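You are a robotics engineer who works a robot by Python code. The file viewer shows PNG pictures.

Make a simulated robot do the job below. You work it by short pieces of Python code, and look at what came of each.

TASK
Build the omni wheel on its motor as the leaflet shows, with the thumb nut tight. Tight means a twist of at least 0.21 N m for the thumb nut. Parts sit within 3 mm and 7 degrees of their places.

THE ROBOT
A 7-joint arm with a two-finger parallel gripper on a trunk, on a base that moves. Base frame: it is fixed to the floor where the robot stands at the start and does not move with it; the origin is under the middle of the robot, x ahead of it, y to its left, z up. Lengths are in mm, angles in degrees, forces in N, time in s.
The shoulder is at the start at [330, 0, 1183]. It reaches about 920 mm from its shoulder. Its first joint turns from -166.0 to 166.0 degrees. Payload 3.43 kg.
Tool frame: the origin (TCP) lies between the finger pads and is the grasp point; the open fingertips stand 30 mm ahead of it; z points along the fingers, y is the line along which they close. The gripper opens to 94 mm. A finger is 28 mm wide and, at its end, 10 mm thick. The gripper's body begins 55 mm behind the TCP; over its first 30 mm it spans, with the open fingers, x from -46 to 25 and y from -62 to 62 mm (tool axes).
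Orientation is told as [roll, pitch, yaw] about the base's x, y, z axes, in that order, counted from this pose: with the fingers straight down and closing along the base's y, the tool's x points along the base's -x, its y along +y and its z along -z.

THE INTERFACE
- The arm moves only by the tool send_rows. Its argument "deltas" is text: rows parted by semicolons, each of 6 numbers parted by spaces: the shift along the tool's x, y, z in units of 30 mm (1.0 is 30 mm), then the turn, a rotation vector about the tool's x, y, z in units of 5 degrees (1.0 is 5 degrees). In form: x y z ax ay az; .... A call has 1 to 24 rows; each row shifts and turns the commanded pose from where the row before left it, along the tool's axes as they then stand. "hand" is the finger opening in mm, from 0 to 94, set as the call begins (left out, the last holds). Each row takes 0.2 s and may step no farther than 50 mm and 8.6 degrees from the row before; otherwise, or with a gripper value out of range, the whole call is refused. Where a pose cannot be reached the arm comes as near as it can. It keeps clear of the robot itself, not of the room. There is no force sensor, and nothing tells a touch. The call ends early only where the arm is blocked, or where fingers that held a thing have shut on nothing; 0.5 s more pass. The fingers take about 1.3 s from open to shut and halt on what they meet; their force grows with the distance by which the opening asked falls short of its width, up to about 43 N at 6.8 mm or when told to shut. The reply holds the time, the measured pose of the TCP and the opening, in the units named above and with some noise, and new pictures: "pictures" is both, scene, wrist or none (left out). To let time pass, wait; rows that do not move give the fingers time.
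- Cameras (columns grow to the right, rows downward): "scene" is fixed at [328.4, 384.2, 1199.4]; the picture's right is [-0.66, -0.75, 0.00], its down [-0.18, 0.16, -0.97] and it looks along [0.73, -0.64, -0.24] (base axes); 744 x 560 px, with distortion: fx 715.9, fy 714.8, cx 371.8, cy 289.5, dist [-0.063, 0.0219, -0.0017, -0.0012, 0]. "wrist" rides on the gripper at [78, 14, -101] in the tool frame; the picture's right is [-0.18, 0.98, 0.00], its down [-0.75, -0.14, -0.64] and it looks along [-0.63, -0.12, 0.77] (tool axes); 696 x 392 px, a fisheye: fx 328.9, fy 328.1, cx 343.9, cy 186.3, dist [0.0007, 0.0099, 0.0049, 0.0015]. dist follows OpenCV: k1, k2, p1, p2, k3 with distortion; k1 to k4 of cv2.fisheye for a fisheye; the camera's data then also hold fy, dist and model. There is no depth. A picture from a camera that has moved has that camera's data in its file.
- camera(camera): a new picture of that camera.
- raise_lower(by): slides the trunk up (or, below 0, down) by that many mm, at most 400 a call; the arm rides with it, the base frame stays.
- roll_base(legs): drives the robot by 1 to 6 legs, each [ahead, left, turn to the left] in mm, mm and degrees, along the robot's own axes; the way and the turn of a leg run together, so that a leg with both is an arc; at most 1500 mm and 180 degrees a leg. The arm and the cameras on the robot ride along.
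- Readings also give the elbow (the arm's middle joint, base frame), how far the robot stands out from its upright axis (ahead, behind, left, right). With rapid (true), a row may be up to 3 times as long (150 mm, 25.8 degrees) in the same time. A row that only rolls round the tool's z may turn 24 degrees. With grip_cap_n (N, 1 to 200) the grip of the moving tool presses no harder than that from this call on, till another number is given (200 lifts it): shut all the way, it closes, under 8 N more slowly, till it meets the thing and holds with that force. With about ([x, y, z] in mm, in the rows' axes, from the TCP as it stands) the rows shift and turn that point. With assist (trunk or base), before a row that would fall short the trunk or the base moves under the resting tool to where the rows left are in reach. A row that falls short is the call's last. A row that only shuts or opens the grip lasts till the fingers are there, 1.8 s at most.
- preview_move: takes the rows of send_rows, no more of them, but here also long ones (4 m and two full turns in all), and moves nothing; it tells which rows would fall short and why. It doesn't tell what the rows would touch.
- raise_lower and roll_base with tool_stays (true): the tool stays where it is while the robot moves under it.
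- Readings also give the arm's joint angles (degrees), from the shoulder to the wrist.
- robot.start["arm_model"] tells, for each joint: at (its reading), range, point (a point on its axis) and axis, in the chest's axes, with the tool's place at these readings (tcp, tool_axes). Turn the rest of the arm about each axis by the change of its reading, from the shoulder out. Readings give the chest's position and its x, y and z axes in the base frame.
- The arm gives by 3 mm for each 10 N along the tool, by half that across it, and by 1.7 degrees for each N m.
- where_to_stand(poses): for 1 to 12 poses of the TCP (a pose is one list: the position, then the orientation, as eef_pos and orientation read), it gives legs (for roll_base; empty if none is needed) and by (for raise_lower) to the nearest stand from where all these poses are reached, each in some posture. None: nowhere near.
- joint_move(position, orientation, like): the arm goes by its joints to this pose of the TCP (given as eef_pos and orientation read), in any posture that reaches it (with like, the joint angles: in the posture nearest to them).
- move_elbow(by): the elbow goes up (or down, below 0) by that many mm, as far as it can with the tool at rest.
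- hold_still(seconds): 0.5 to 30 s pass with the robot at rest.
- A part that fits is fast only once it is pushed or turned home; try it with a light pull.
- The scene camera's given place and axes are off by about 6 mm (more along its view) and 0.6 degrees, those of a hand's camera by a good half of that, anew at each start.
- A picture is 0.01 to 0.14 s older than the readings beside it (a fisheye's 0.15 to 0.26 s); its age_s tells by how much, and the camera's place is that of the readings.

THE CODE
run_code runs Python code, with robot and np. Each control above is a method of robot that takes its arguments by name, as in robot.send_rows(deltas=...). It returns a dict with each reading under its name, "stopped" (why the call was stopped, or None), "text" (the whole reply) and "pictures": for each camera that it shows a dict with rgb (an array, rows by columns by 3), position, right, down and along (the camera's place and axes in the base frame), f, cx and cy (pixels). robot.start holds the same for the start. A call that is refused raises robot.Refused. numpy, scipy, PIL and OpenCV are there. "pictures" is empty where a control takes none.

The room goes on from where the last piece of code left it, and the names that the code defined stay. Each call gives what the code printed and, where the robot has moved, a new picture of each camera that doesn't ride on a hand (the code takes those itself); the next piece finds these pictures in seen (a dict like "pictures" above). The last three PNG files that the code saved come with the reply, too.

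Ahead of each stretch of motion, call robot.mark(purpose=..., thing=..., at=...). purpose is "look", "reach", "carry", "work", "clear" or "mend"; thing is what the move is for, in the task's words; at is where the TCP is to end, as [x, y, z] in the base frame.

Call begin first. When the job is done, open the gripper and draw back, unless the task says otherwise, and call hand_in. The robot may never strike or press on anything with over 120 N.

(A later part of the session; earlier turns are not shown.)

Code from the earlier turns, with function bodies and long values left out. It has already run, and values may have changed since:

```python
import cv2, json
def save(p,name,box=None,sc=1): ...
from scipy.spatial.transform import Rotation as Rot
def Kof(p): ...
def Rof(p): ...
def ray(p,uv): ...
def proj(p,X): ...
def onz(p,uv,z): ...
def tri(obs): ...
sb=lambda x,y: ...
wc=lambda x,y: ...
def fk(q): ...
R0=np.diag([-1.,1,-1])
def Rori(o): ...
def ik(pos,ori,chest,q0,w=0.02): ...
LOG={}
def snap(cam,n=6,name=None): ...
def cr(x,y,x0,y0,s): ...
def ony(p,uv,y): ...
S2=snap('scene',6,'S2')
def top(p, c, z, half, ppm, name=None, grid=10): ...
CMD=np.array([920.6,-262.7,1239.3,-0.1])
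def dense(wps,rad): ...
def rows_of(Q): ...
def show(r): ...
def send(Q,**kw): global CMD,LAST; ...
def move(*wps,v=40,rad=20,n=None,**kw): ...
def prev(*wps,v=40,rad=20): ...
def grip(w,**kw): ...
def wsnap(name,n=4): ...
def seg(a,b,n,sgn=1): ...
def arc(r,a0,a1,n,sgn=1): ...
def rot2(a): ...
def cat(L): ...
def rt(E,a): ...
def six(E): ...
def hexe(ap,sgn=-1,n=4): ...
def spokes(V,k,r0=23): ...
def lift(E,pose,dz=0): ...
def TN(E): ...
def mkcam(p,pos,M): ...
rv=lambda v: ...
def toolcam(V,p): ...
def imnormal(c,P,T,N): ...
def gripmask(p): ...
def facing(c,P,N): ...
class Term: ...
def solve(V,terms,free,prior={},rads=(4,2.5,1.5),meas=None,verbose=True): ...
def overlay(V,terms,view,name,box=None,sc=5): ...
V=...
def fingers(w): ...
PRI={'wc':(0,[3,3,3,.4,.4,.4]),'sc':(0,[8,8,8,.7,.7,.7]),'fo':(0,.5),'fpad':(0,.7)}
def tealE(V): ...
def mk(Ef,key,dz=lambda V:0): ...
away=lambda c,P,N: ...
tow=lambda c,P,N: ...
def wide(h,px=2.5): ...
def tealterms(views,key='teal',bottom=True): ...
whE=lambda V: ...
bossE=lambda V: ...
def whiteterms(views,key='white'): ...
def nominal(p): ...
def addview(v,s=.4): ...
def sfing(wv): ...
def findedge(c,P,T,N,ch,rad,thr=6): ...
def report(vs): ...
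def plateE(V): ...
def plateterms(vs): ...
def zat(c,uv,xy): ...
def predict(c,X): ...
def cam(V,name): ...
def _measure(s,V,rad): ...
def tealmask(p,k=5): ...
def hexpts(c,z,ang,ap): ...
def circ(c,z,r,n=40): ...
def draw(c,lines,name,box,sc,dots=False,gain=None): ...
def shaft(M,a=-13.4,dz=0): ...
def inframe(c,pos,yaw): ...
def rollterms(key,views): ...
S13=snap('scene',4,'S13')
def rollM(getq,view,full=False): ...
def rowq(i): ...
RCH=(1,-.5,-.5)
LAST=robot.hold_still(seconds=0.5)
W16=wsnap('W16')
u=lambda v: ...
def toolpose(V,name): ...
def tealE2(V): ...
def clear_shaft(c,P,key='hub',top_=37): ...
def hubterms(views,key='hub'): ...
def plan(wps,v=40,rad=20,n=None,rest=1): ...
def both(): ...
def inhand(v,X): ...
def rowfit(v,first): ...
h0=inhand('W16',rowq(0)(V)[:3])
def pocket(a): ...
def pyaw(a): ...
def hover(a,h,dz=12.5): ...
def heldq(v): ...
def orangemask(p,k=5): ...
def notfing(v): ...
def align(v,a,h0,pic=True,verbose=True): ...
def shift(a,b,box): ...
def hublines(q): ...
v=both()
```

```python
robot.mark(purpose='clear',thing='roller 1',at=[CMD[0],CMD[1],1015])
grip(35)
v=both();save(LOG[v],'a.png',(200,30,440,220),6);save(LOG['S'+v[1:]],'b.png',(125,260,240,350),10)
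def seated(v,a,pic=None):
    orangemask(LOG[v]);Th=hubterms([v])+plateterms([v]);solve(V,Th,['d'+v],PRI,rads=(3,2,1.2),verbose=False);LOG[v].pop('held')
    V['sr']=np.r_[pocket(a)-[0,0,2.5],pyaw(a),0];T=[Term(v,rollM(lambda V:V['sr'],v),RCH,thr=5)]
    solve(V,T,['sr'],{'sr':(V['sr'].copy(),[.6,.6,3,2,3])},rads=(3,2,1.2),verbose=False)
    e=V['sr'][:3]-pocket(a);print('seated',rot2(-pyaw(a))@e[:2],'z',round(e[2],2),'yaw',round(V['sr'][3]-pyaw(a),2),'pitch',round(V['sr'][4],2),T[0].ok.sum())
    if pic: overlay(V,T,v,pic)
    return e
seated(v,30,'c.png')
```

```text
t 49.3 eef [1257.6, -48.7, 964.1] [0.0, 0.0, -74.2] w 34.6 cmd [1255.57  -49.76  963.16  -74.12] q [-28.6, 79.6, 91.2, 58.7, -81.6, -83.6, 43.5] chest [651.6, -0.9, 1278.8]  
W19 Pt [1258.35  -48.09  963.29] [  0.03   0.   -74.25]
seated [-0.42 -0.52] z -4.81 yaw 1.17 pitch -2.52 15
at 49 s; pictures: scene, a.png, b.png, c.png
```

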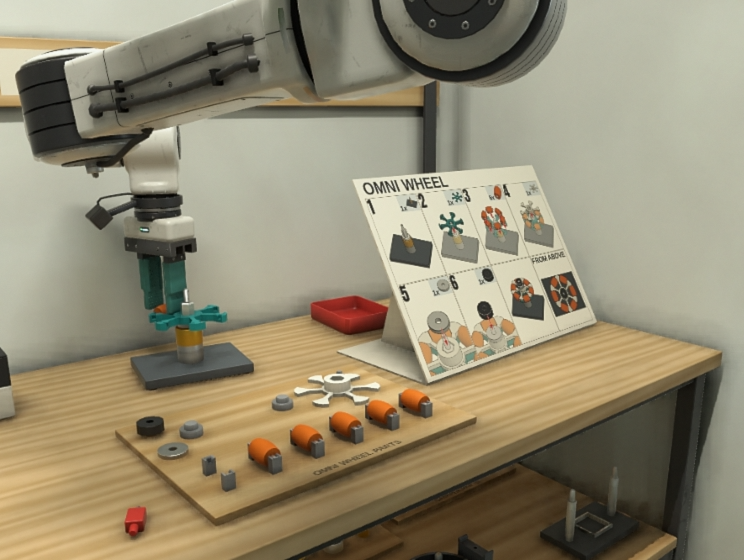

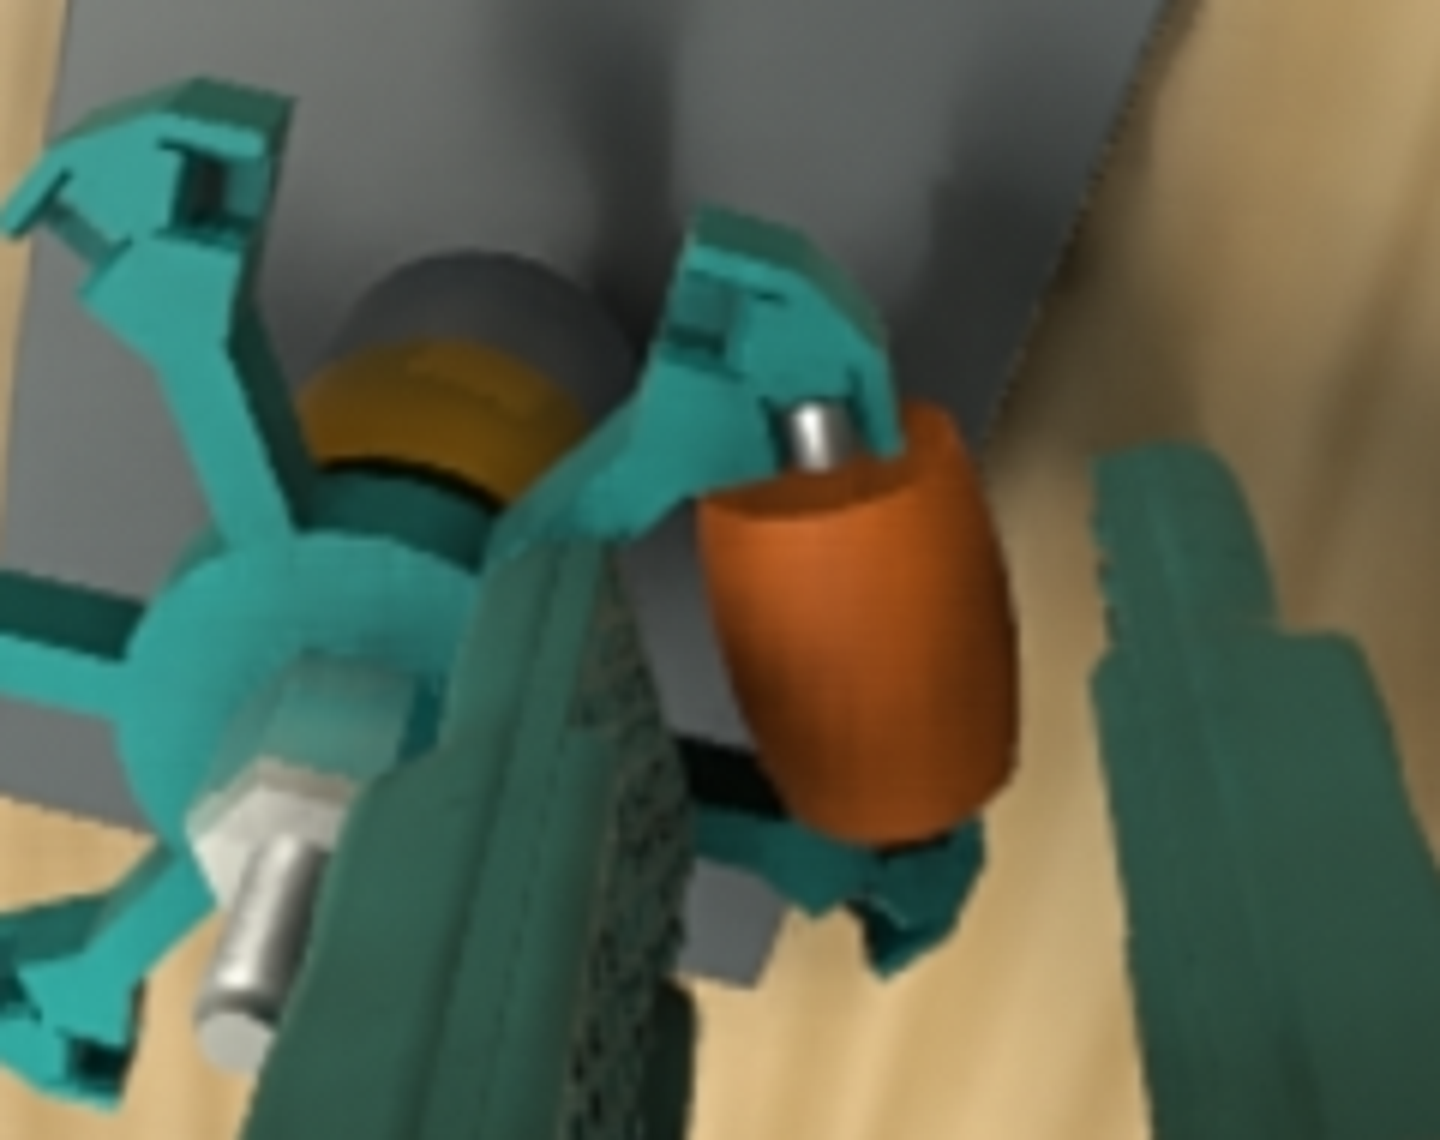

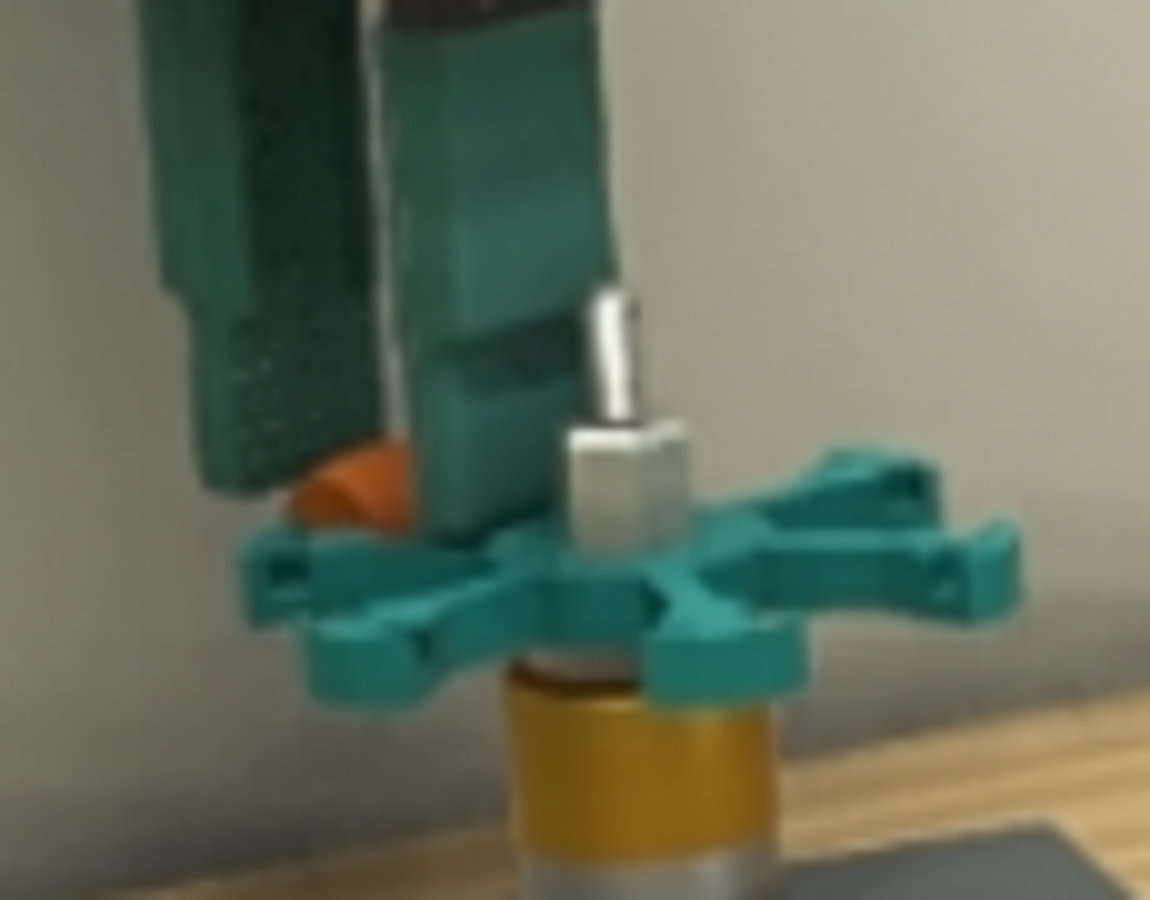

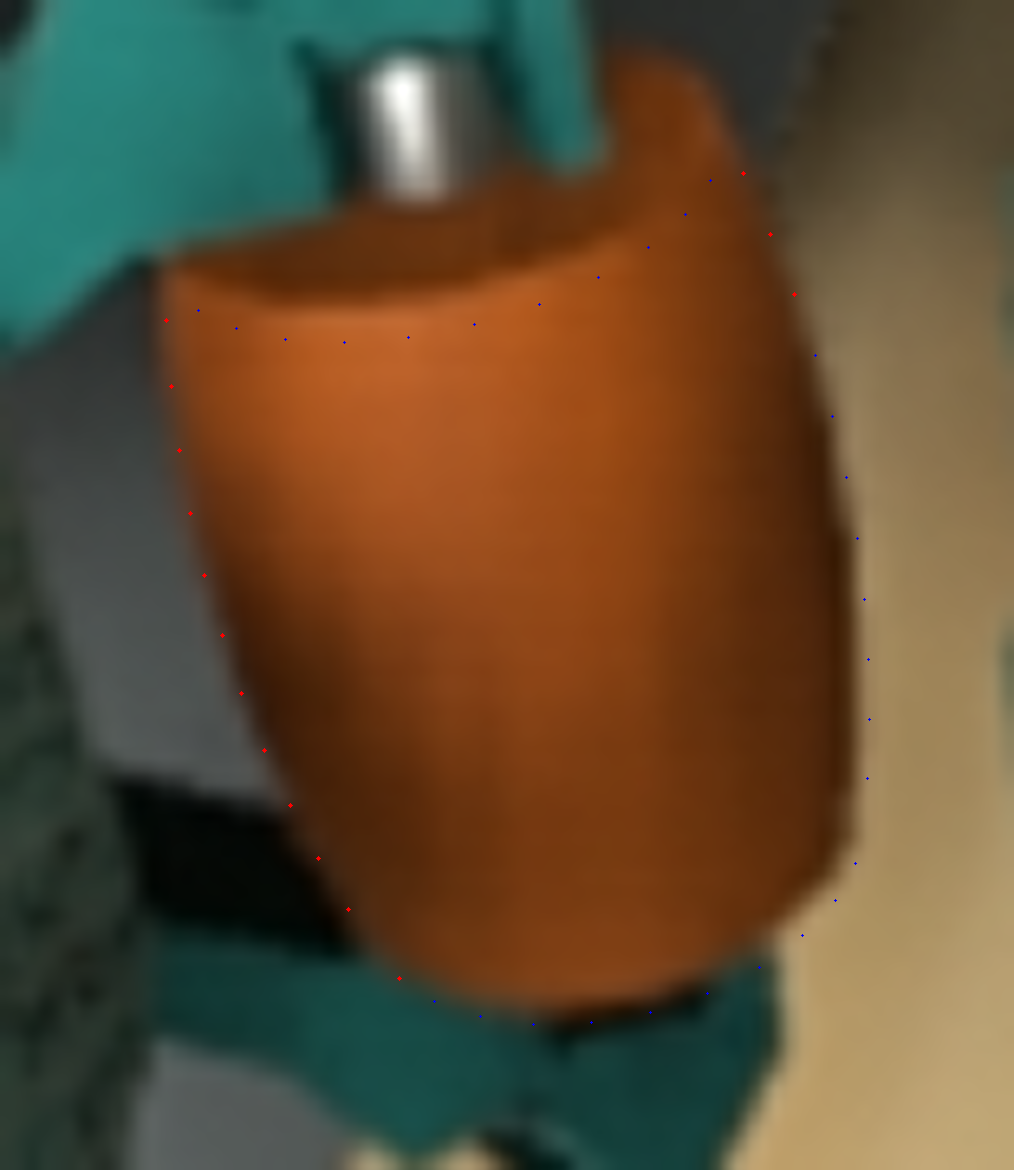

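```python
def hubfit(v,verbose=False):
    orangemask(LOG[v]);Th=hubterms([v])+plateterms([v])
    solve(V,Th,['d'+v,'hub'],{**PRI,'hub':(V['hub'].copy(),[.2,.2,.03,1.5])},rads=(4,2.5,1.5,1.2),verbose=verbose);print('hub',V['hub'],'d',V['d'+v],sum(t.ok.sum() for t in Th));return Th
def seated(v,a,pic=None,fit=True):
    if fit: hubfit(v)
    LOG[v].pop('held',None)
    V['sr']=np.r_[pocket(a)-[0,0,4.5],pyaw(a),0];T=[Term(v,rollM(lambda V:V['sr'],v),None,thr=4)]
    solve(V,T,['sr'],{'sr':(V['sr'].copy(),[.6,.6,3,2,3])},rads=(4,3,2,1.2),verbose=False)
    e=V['sr'][:3]-pocket(a);print('seated',a,rot2(-pyaw(a))@e[:2],'z',round(e[2],2),'yaw',round(V['sr'][3]-pyaw(a),2),'pitch',round(V['sr'][4],2),T[0].ok.sum())
    if pic: overlay(V,T,v,pic)
    return e
seated(v,30,'c.png')
draw(cam(V,v),hublines(V['hub'])+[hexpts(V['plate'],948,-13.4,8.4)],'a.png',(150,25,400,225),6)
```

```text
hub [1213.94  -62.46  932.94  -12.66] d [-0.06  0.03 -0.75 -0.   -0.09  0.02] 121
seated 30 [-0.48 -0.48] z -3.77 yaw -0.68 pitch -1.07 43
at 49 s; pictures: c.png, a.png
```

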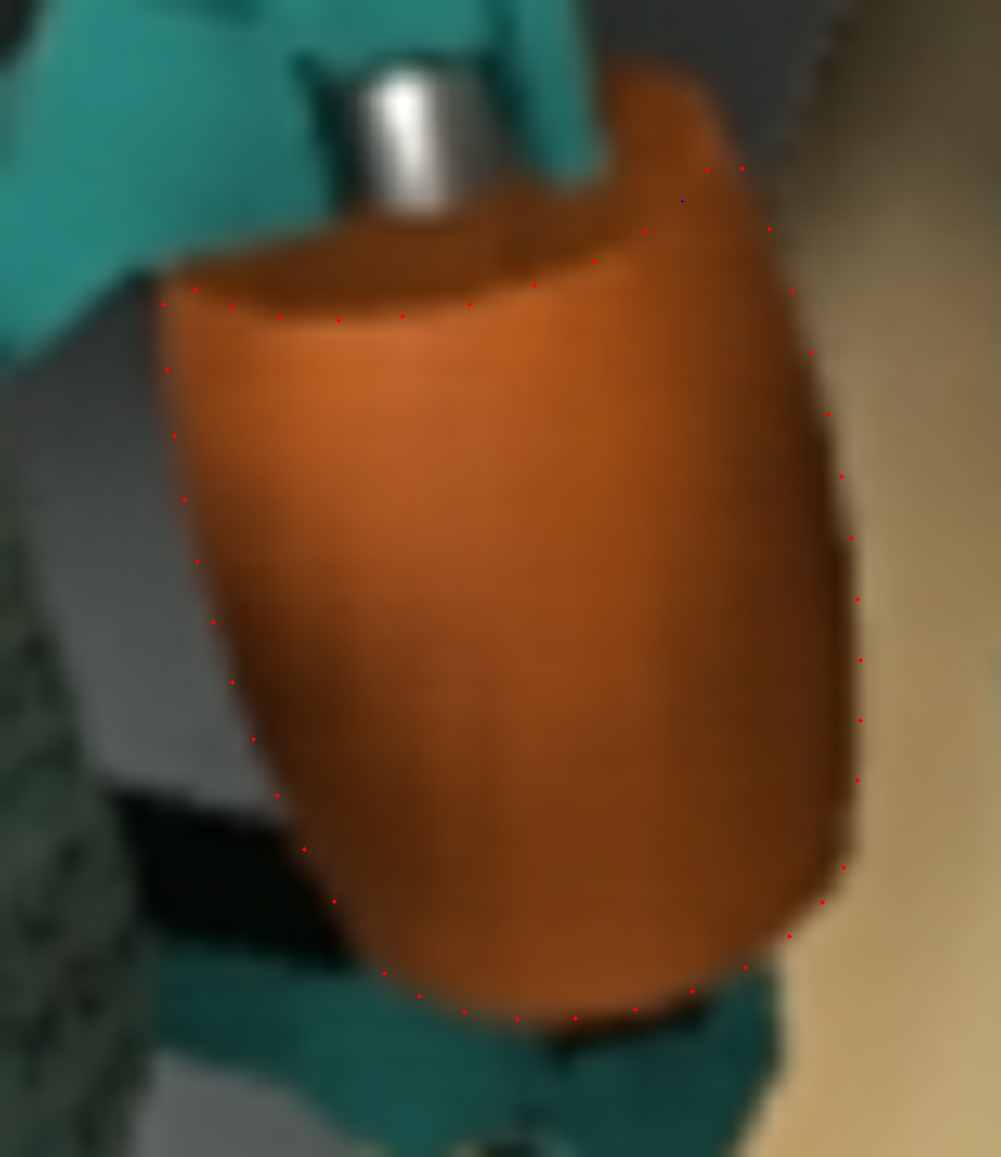

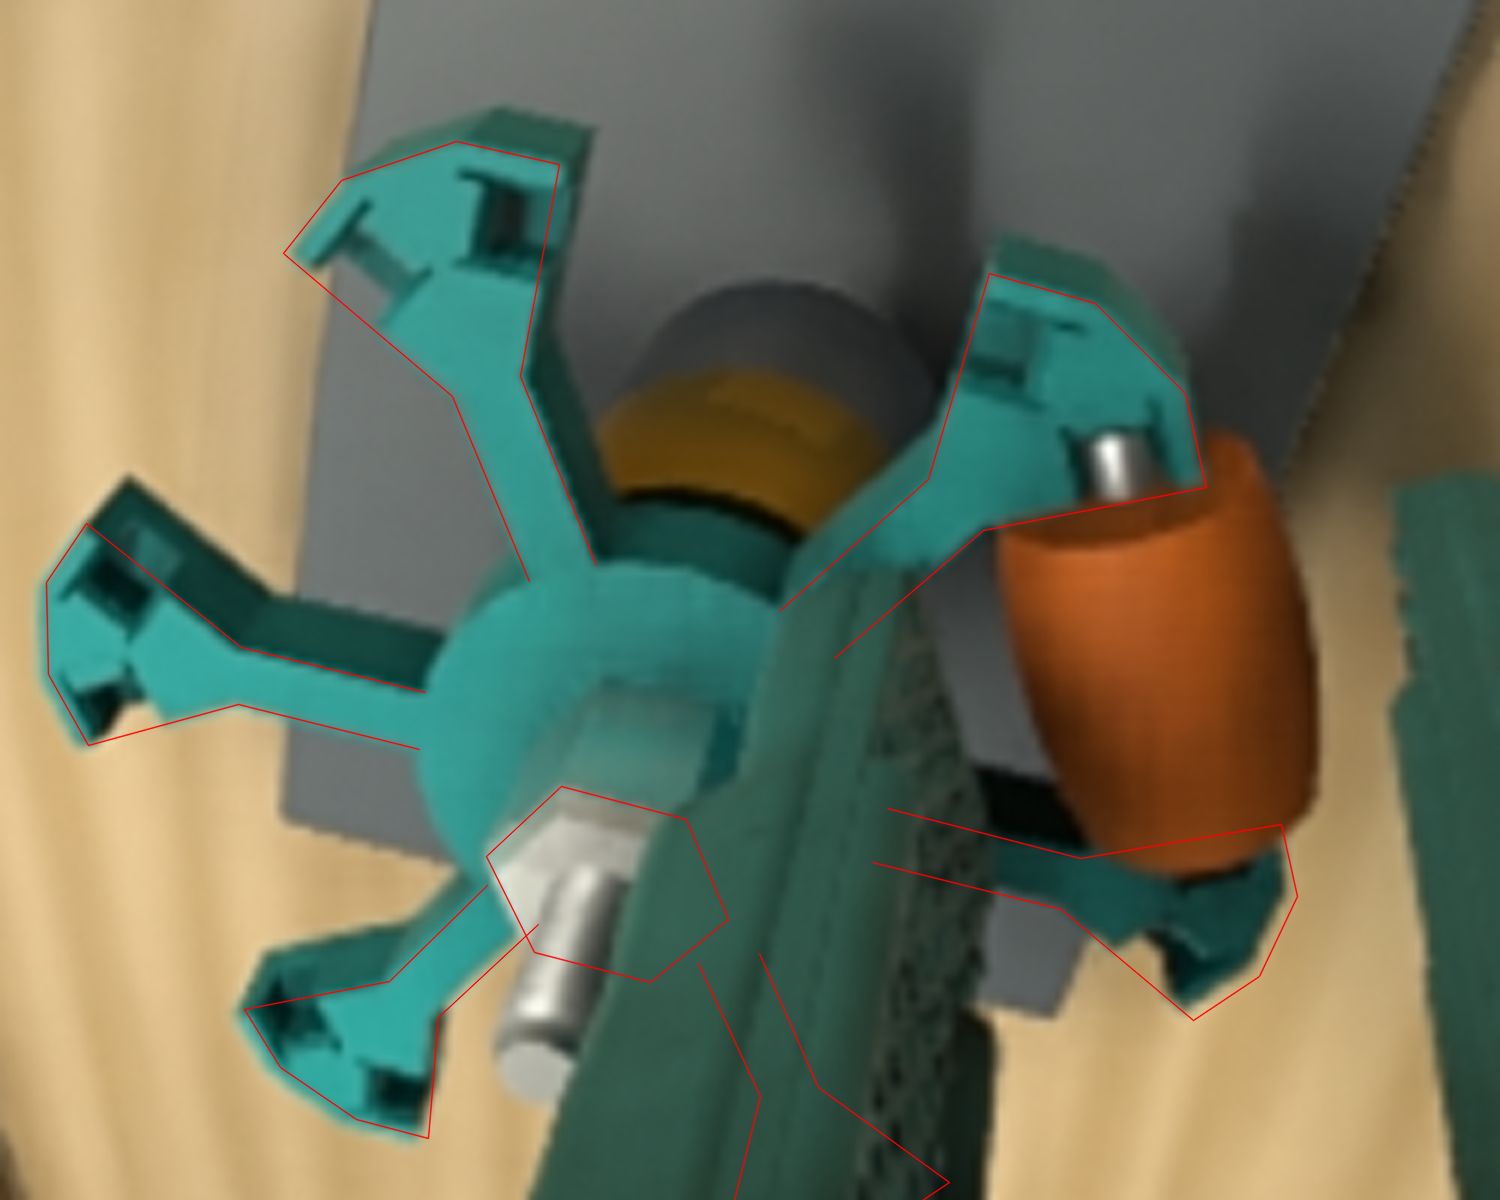

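```python
def pick(i,zup=1022):
    g=np.r_[rowq(i)(V)[:2]+[0,0],900.3,V['row'][3]]
    robot.mark(purpose='reach',thing='roller %d'%(i+1),at=list(g[:3]))
    move([CMD[0],CMD[1],zup,CMD[3]],[g[0],g[1],965,g[3]],g,v=36,rad=[12,28])
    v=both();rowfit(v,i);h=inhand(v,rowq(i)(V)[:3]);print('roller in hand frame',h)
    assert abs(h[0])<3 and abs(h[1])<3 and -31<h[2]<-27
    q=CMD+np.r_[rot2(CMD[3])@[0,(h[1]-.2)*.7 if abs(h[1]-.2)>.5 else 0],min(0,h[2]+29.3),0]
    send(np.array([CMD,q,q]) if np.abs(q-CMD).max()>.05 else np.array([CMD,CMD]),hand=0,grip_cap_n=16)
    assert 21<LAST['gripper_width']<25
    h[2]=max(h[2],-29.3);return h
def carry(i,a,h,zup=1032):
    t=hover(a,h);robot.mark(purpose='carry',thing='roller %d'%(i+1),at=[t[0],t[1],963.5])
    move([*CMD[:2],975,CMD[3]],[t[0],t[1],zup,t[3]],t,v=36,rad=[30,14])
    return both()
def align(v,a,h0,pic=True):
    p=LOG[v];s='S'+v[1:];Th=hubfit(v)
    V['hr']=np.r_[h0[0],0.15,h0[2],0,0]
    Tr=[Term('H'+v,rollM(lambda V:V['hr'],'H'+v,True),None,thr=3,sel=lambda c,P,N:np.arange(len(P))>=22)]
    pr={'hr':(V['hr'].copy(),[1,.3,.5,.7,1.])}
    solve(V,Tr,['hr'],pr,rads=(3,2,1.2),verbose=False);q=heldq(v)(V);print('hr',V['hr'],Tr[0].ok.sum())
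    ya=pyaw(a);e=q[:3]-pocket(a);print('roller-pocket axial,lateral',rot2(-ya)@e[:2],'z',round(e[2],2),'yaw',round(q[3]-ya,2),'pitch',round(q[4],2))
    gap=toolpose(V,v)[0][2]-30-V['hub'][2];print('tip gap',gap);report([v])
    if pic:
        c=cam(V,v);U=proj(c,np.vstack(hublines(V['hub'])));box=(int(U[:,0].min())-10,max(0,int(U[:,1].min())-15),int(U[:,0].max())+10,int(U[:,1].max())+10)
        draw(c,hublines(V['hub'])+[[x] for x in rollM(heldq(v),v,True)(V)[0]],'a.png',box,6)
        draw(cam(V,s),hublines(V['hub'])+[[x] for x in rollM(heldq(v),s,True)(V)[0]],'b.png',(138,280,240,342),12)
    p['terms']=Th
    return e,q[3]-ya,gap
h=pick(1);v=carry(1,-30,h);e,ey,gap=align(v,-30,h)
```

```text
t 53.1 eef [887.9, 30.1, 900.3] [0.2, 0.1, -2.0] w 34.7 cmd [887.06  28.55 900.3   -1.91] q [-79.1, 69.6, 114.2, 133.7, -58.8, -88.1, -57.7] chest [650.5, -0.3, 1281.4]  
W20 Pt [886.1   31.32 900.51] [ 0.21  0.1  -1.97]
dW20 [-0.13  0.53  2.17 -0.05  0.03 -0.02] +- [0.11 0.07 0.16 0.04 0.08 0.03]
{'W20': (186, 0.13)}
roller in hand frame [  0.4   -1.3  -30.34]
t 54.5 eef [888.1, 28.5, 899.6] [0.2, 0.1, -2.0] w 22.9 cmd [887.03  27.5  899.26  -1.91] q [-78.9, 69.4, 114.3, 133.6, -58.6, -88.1, -57.8] chest [650.5, -0.3, 1281.4]  
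t 58.8 eef [1245.7, -91.6, 975.9] [0.1, 0.0, 47.2] w 22.8 cmd [1246.17  -92.7   974.74   47.34] q [-25.5, 75.0, 81.1, 61.4, -72.6, -90.5, -82.0] chest [651.2, -1.0, 1278.4]  
W21 Pt [1246.17  -91.31  975.45] [ 0.03  0.03 47.24]
hub [1214.12  -62.25  932.94  -13.71] d [-0.13  0.07 -0.41  0.07 -0.09 -0.01] 108
hr [  0.8   -0.   -28.23  -0.1    0.03] 25
roller-pocket axial,lateral [1.05 0.39] z 13.77 yaw 0.89 pitch 0.03
tip gap 12.001829726495771
W21 cmd [-0.39  0.45  0.21] [ 0.02 -0.1  -0.07] eef [ 0.09 -0.66 -0.96] [-0.08 -0.1   0.07] Pt [-0.38 -0.95 -0.51] [-0.01 -0.13  0.04]
at 59 s; pictures: scene, a.png, b.png
```

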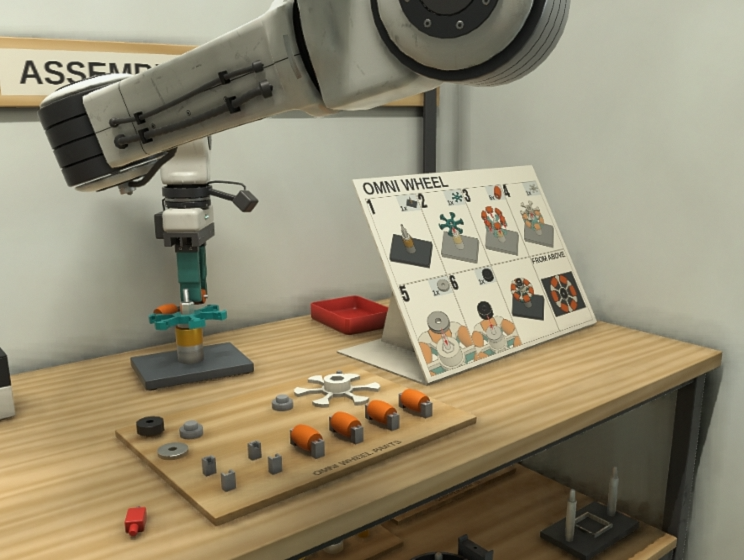

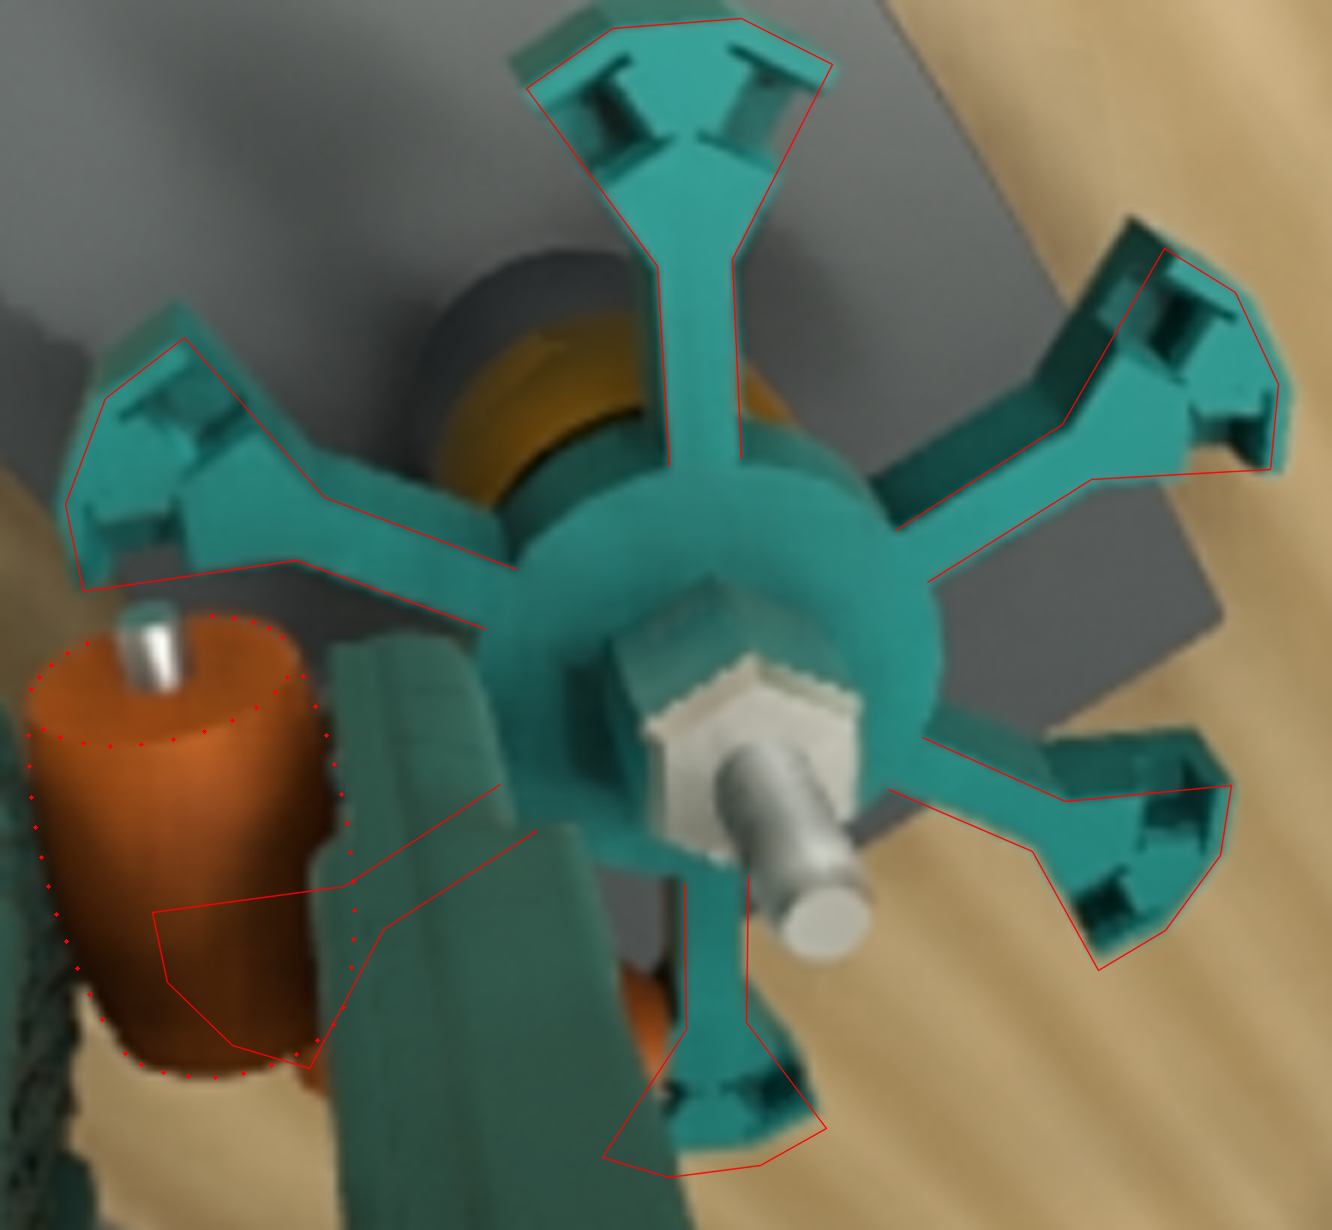

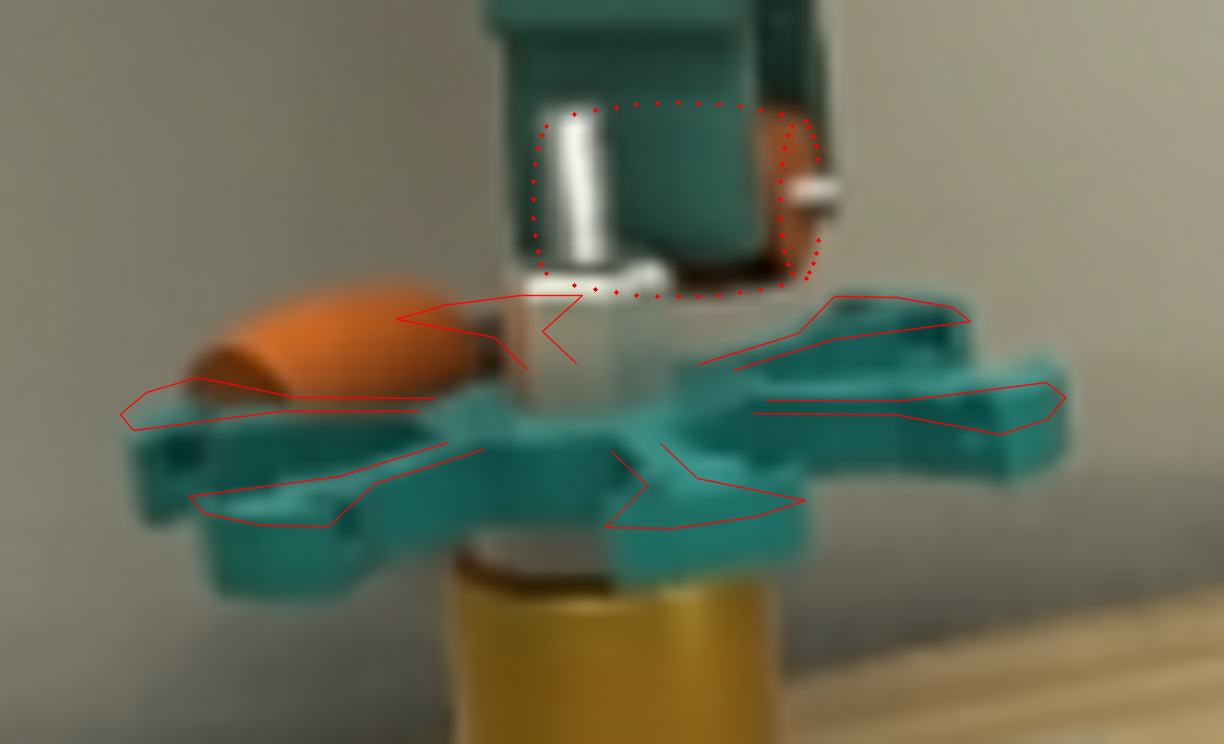

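```python
def Rh(q): return Rot.from_euler('zxy',q[3:6],degrees=True).as_matrix()
def pocket(a,dz=0): return V['hub'][:3]+Rh(V['hub'])@np.r_[rot2(a)@[44,0],dz]
HUB0=np.array([1213.85,-62.33,932.95])
def hubfit(v,init=None,verbose=False):
    s='S'+v[1:];orangemask(LOG[v]);orangemask(LOG[s],3);Th=hubterms([v])+plateterms([v]);Ts=hubterms([s])
    for t in Ts:
        t.w*=.6;t.sel=(lambda f:lambda c,P,N:f(c,P,N)&(LOG[s]['held'][tuple(proj(c,P).round().astype(int).T[::-1])]==0))(t.sel)
    best=None;h0=V['hub'].copy()
    for ini in (init or [h0[4:]]):
        V['hub']=np.r_[HUB0+[0,0,.26*np.hypot(*ini)],h0[3],ini];V['d'+v]=np.zeros(6)
        solve(V,Th+Ts,['d'+v,'hub'],{**PRI,'hub':(V['hub'].copy(),[.4,.4,.5,1.5,3,3])},rads=(3,2,1.5,1.2),verbose=verbose)
        sc=sum((np.abs(t.res(V))<.4).sum() for t in Th+Ts)
        if best is None or sc>best[0]: best=(sc,V['hub'].copy(),V['d'+v].copy())
    V['hub'],V['d'+v]=best[1:];print('hub',V['hub'],'d',V['d'+v],best[0]);return Th
def align(v,a,h0,init=None,pic=True):
    p=LOG[v];s='S'+v[1:];Th=hubfit(v,init)
    V['hr']=np.r_[h0[0],0.15,h0[2],0,0]
    Tr=[Term('H'+v,rollM(lambda V:V['hr'],'H'+v,True),None,thr=3,sel=lambda c,P,N:np.arange(len(P))>=22)]
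    pr={'hr':(V['hr'].copy(),[1,.3,.5,.7,1.])}
    solve(V,Tr,['hr'],pr,rads=(3,2,1.2),verbose=False);q=heldq(v)(V);print('hr',V['hr'],Tr[0].ok.sum())
    ya=pyaw(a);e=q[:3]-pocket(a);ax=Rh(V['hub'])@np.r_[rot2(ya-V['hub'][3])@[1,0],0]
    print('roller-pocket axial,lateral',rot2(-ya)@e[:2],'z',round(e[2],2),'yaw',round(q[3]-ya,2),'pitch',round(q[4],2),'pocket pitch',round(np.degrees(np.arcsin(ax[2])),2))
    zs=[(V['hub'][:3]+Rh(V['hub'])@np.r_[rot2(a)@x,0])[2] for x in([22,14],[22,-14],[30,14],[30,-14])]
    gap=toolpose(V,v)[0][2]-30-max(zs);print('tip gap',gap);report([v])
    if pic:
        c=cam(V,v);U=proj(c,np.vstack(hublines(V['hub'])));box=(int(U[:,0].min())-10,max(0,int(U[:,1].min())-15),int(U[:,0].max())+10,int(U[:,1].max())+10)
        draw(c,hublines(V['hub'])+[[x] for x in rollM(heldq(v),v,True)(V)[0]],'a.png',box,6)
        draw(cam(V,s),hublines(V['hub'])+[[x] for x in rollM(heldq(v),s,True)(V)[0]],'b.png',(138,280,240,342),12)
    return e,q[3]-ya,gap
V['hub']=np.r_[V['hub'][:4],-1,3.5]
e,ey,gap=align(v,-30,h)
```

```text
hub [1214.06  -62.31  933.79  -13.39   -1.08    3.35] d [ 0.06  0.92 -0.63  0.01 -0.03 -0.01] 189
hr [  0.8   -0.   -28.23  -0.1    0.03] 25
roller-pocket axial,lateral [1.6  0.82] z 14.0 yaw 0.57 pitch 0.03 pocket pitch -3.09
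tip gap 10.828302025591597
W21 cmd [-0.2   1.3  -0.02] [ 0.02 -0.03 -0.07] eef [ 0.27  0.19 -1.18] [-0.08 -0.03  0.07] Pt [-0.2  -0.1  -0.73] [-0.01 -0.05  0.04]
at 59 s; pictures: a.png, b.png
```

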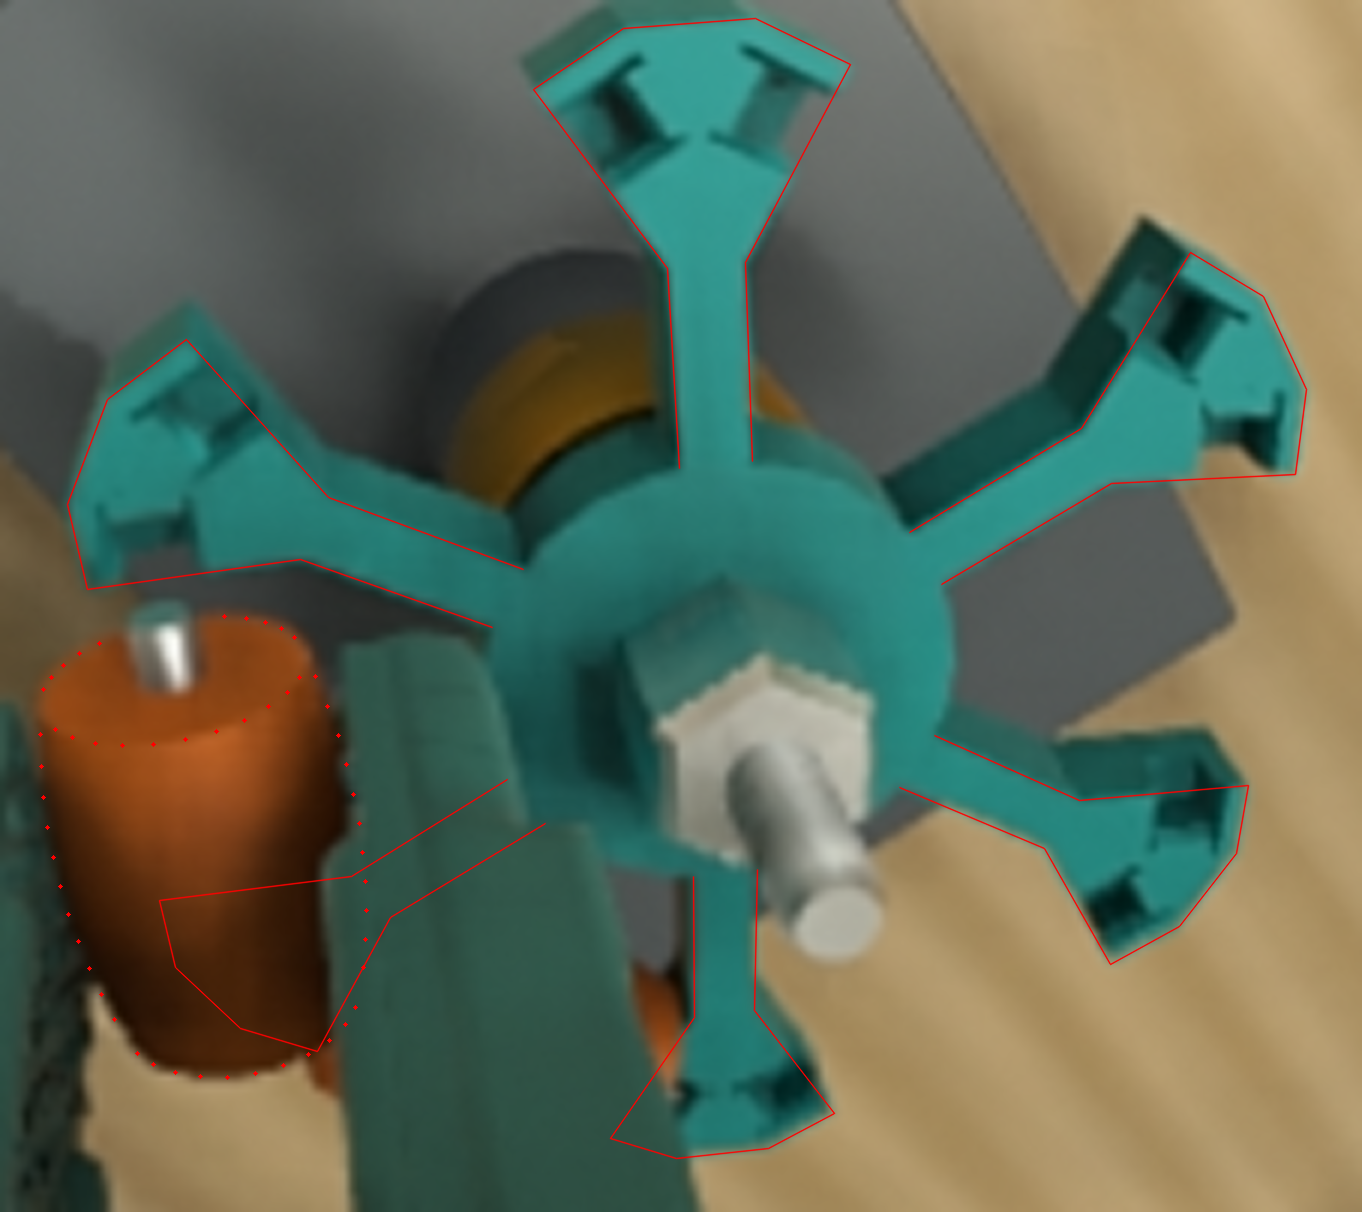

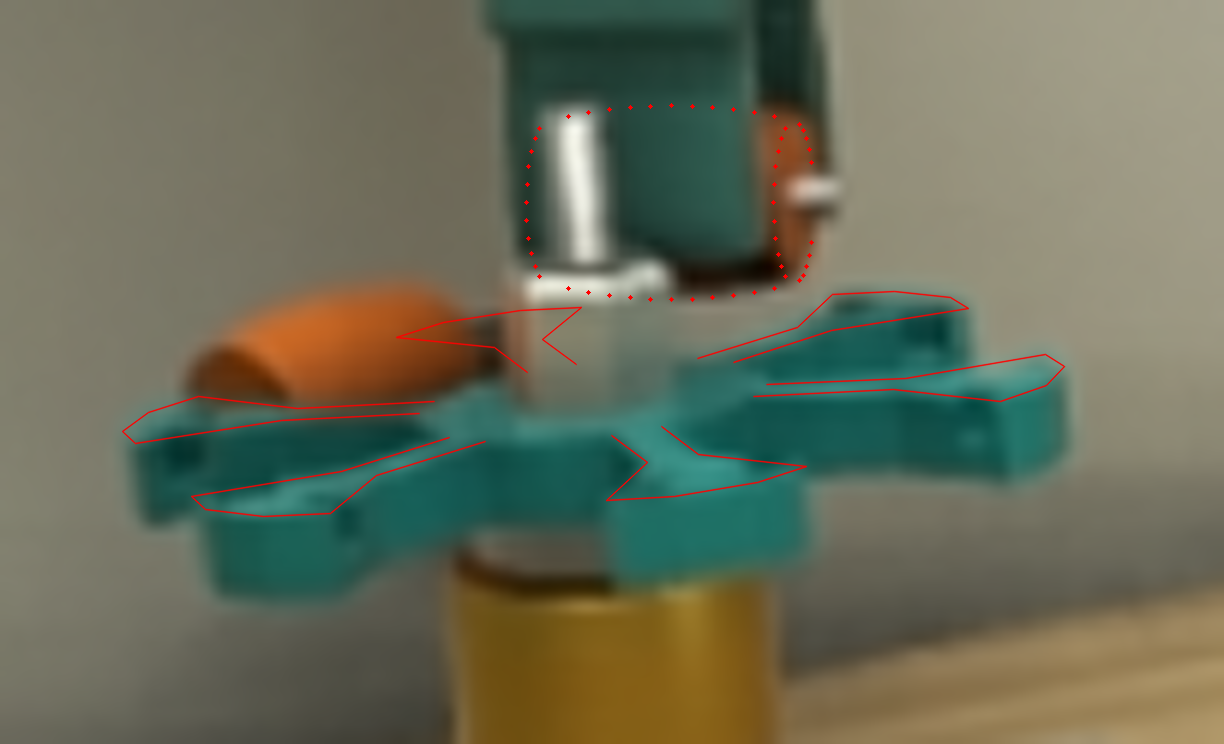

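```python
def lower(ax,lat,ey,dz):
    d=-rot2(CMD[3])@[ax,lat];move(CMD+[*d,-1.5,-ey],CMD+[*d,-dz,-ey],v=3.5,rad=.7)
lower(1.45,.7,.57,9.8)
v=both();e,ey,gap=align(v,-30,V['hr'][:3]);save(LOG[v],'c.png',(280,50,420,200),7)
```

```text
t 60.6 eef [1246.4, -92.3, 965.0] [0.2, 0.0, 46.7] w 22.8 cmd [1245.71  -94.24  964.94   46.77] q [-25.0, 74.2, 81.2, 60.6, -71.9, -89.8, -81.3] chest [651.2, -1.0, 1278.4]  
W22 Pt [1246.78  -93.18  965.63] [ 0.16  0.02 46.65]
hub [1214.02  -62.29  933.67  -13.44   -1.21    3.26] d [ 0.57 -0.06 -0.67  0.01 -0.04 -0.  ] 190
hr [  0.57   0.01 -27.77   0.03   0.01] 21
roller-pocket axial,lateral [ 0.01 -1.22] z 4.4 yaw 0.19 pitch 0.01 pocket pitch -3.12
tip gap 0.8229602512498104
W22 cmd [ 0.76  0.42 -0.27] [ 0.07 -0.03 -0.05] eef [ 0.07 -1.52 -0.34] [-0.13 -0.03  0.02] Pt [-0.32 -0.64 -0.97] [-0.09 -0.05  0.07]
at 61 s; pictures: scene, a.png, b.png, c.png
```

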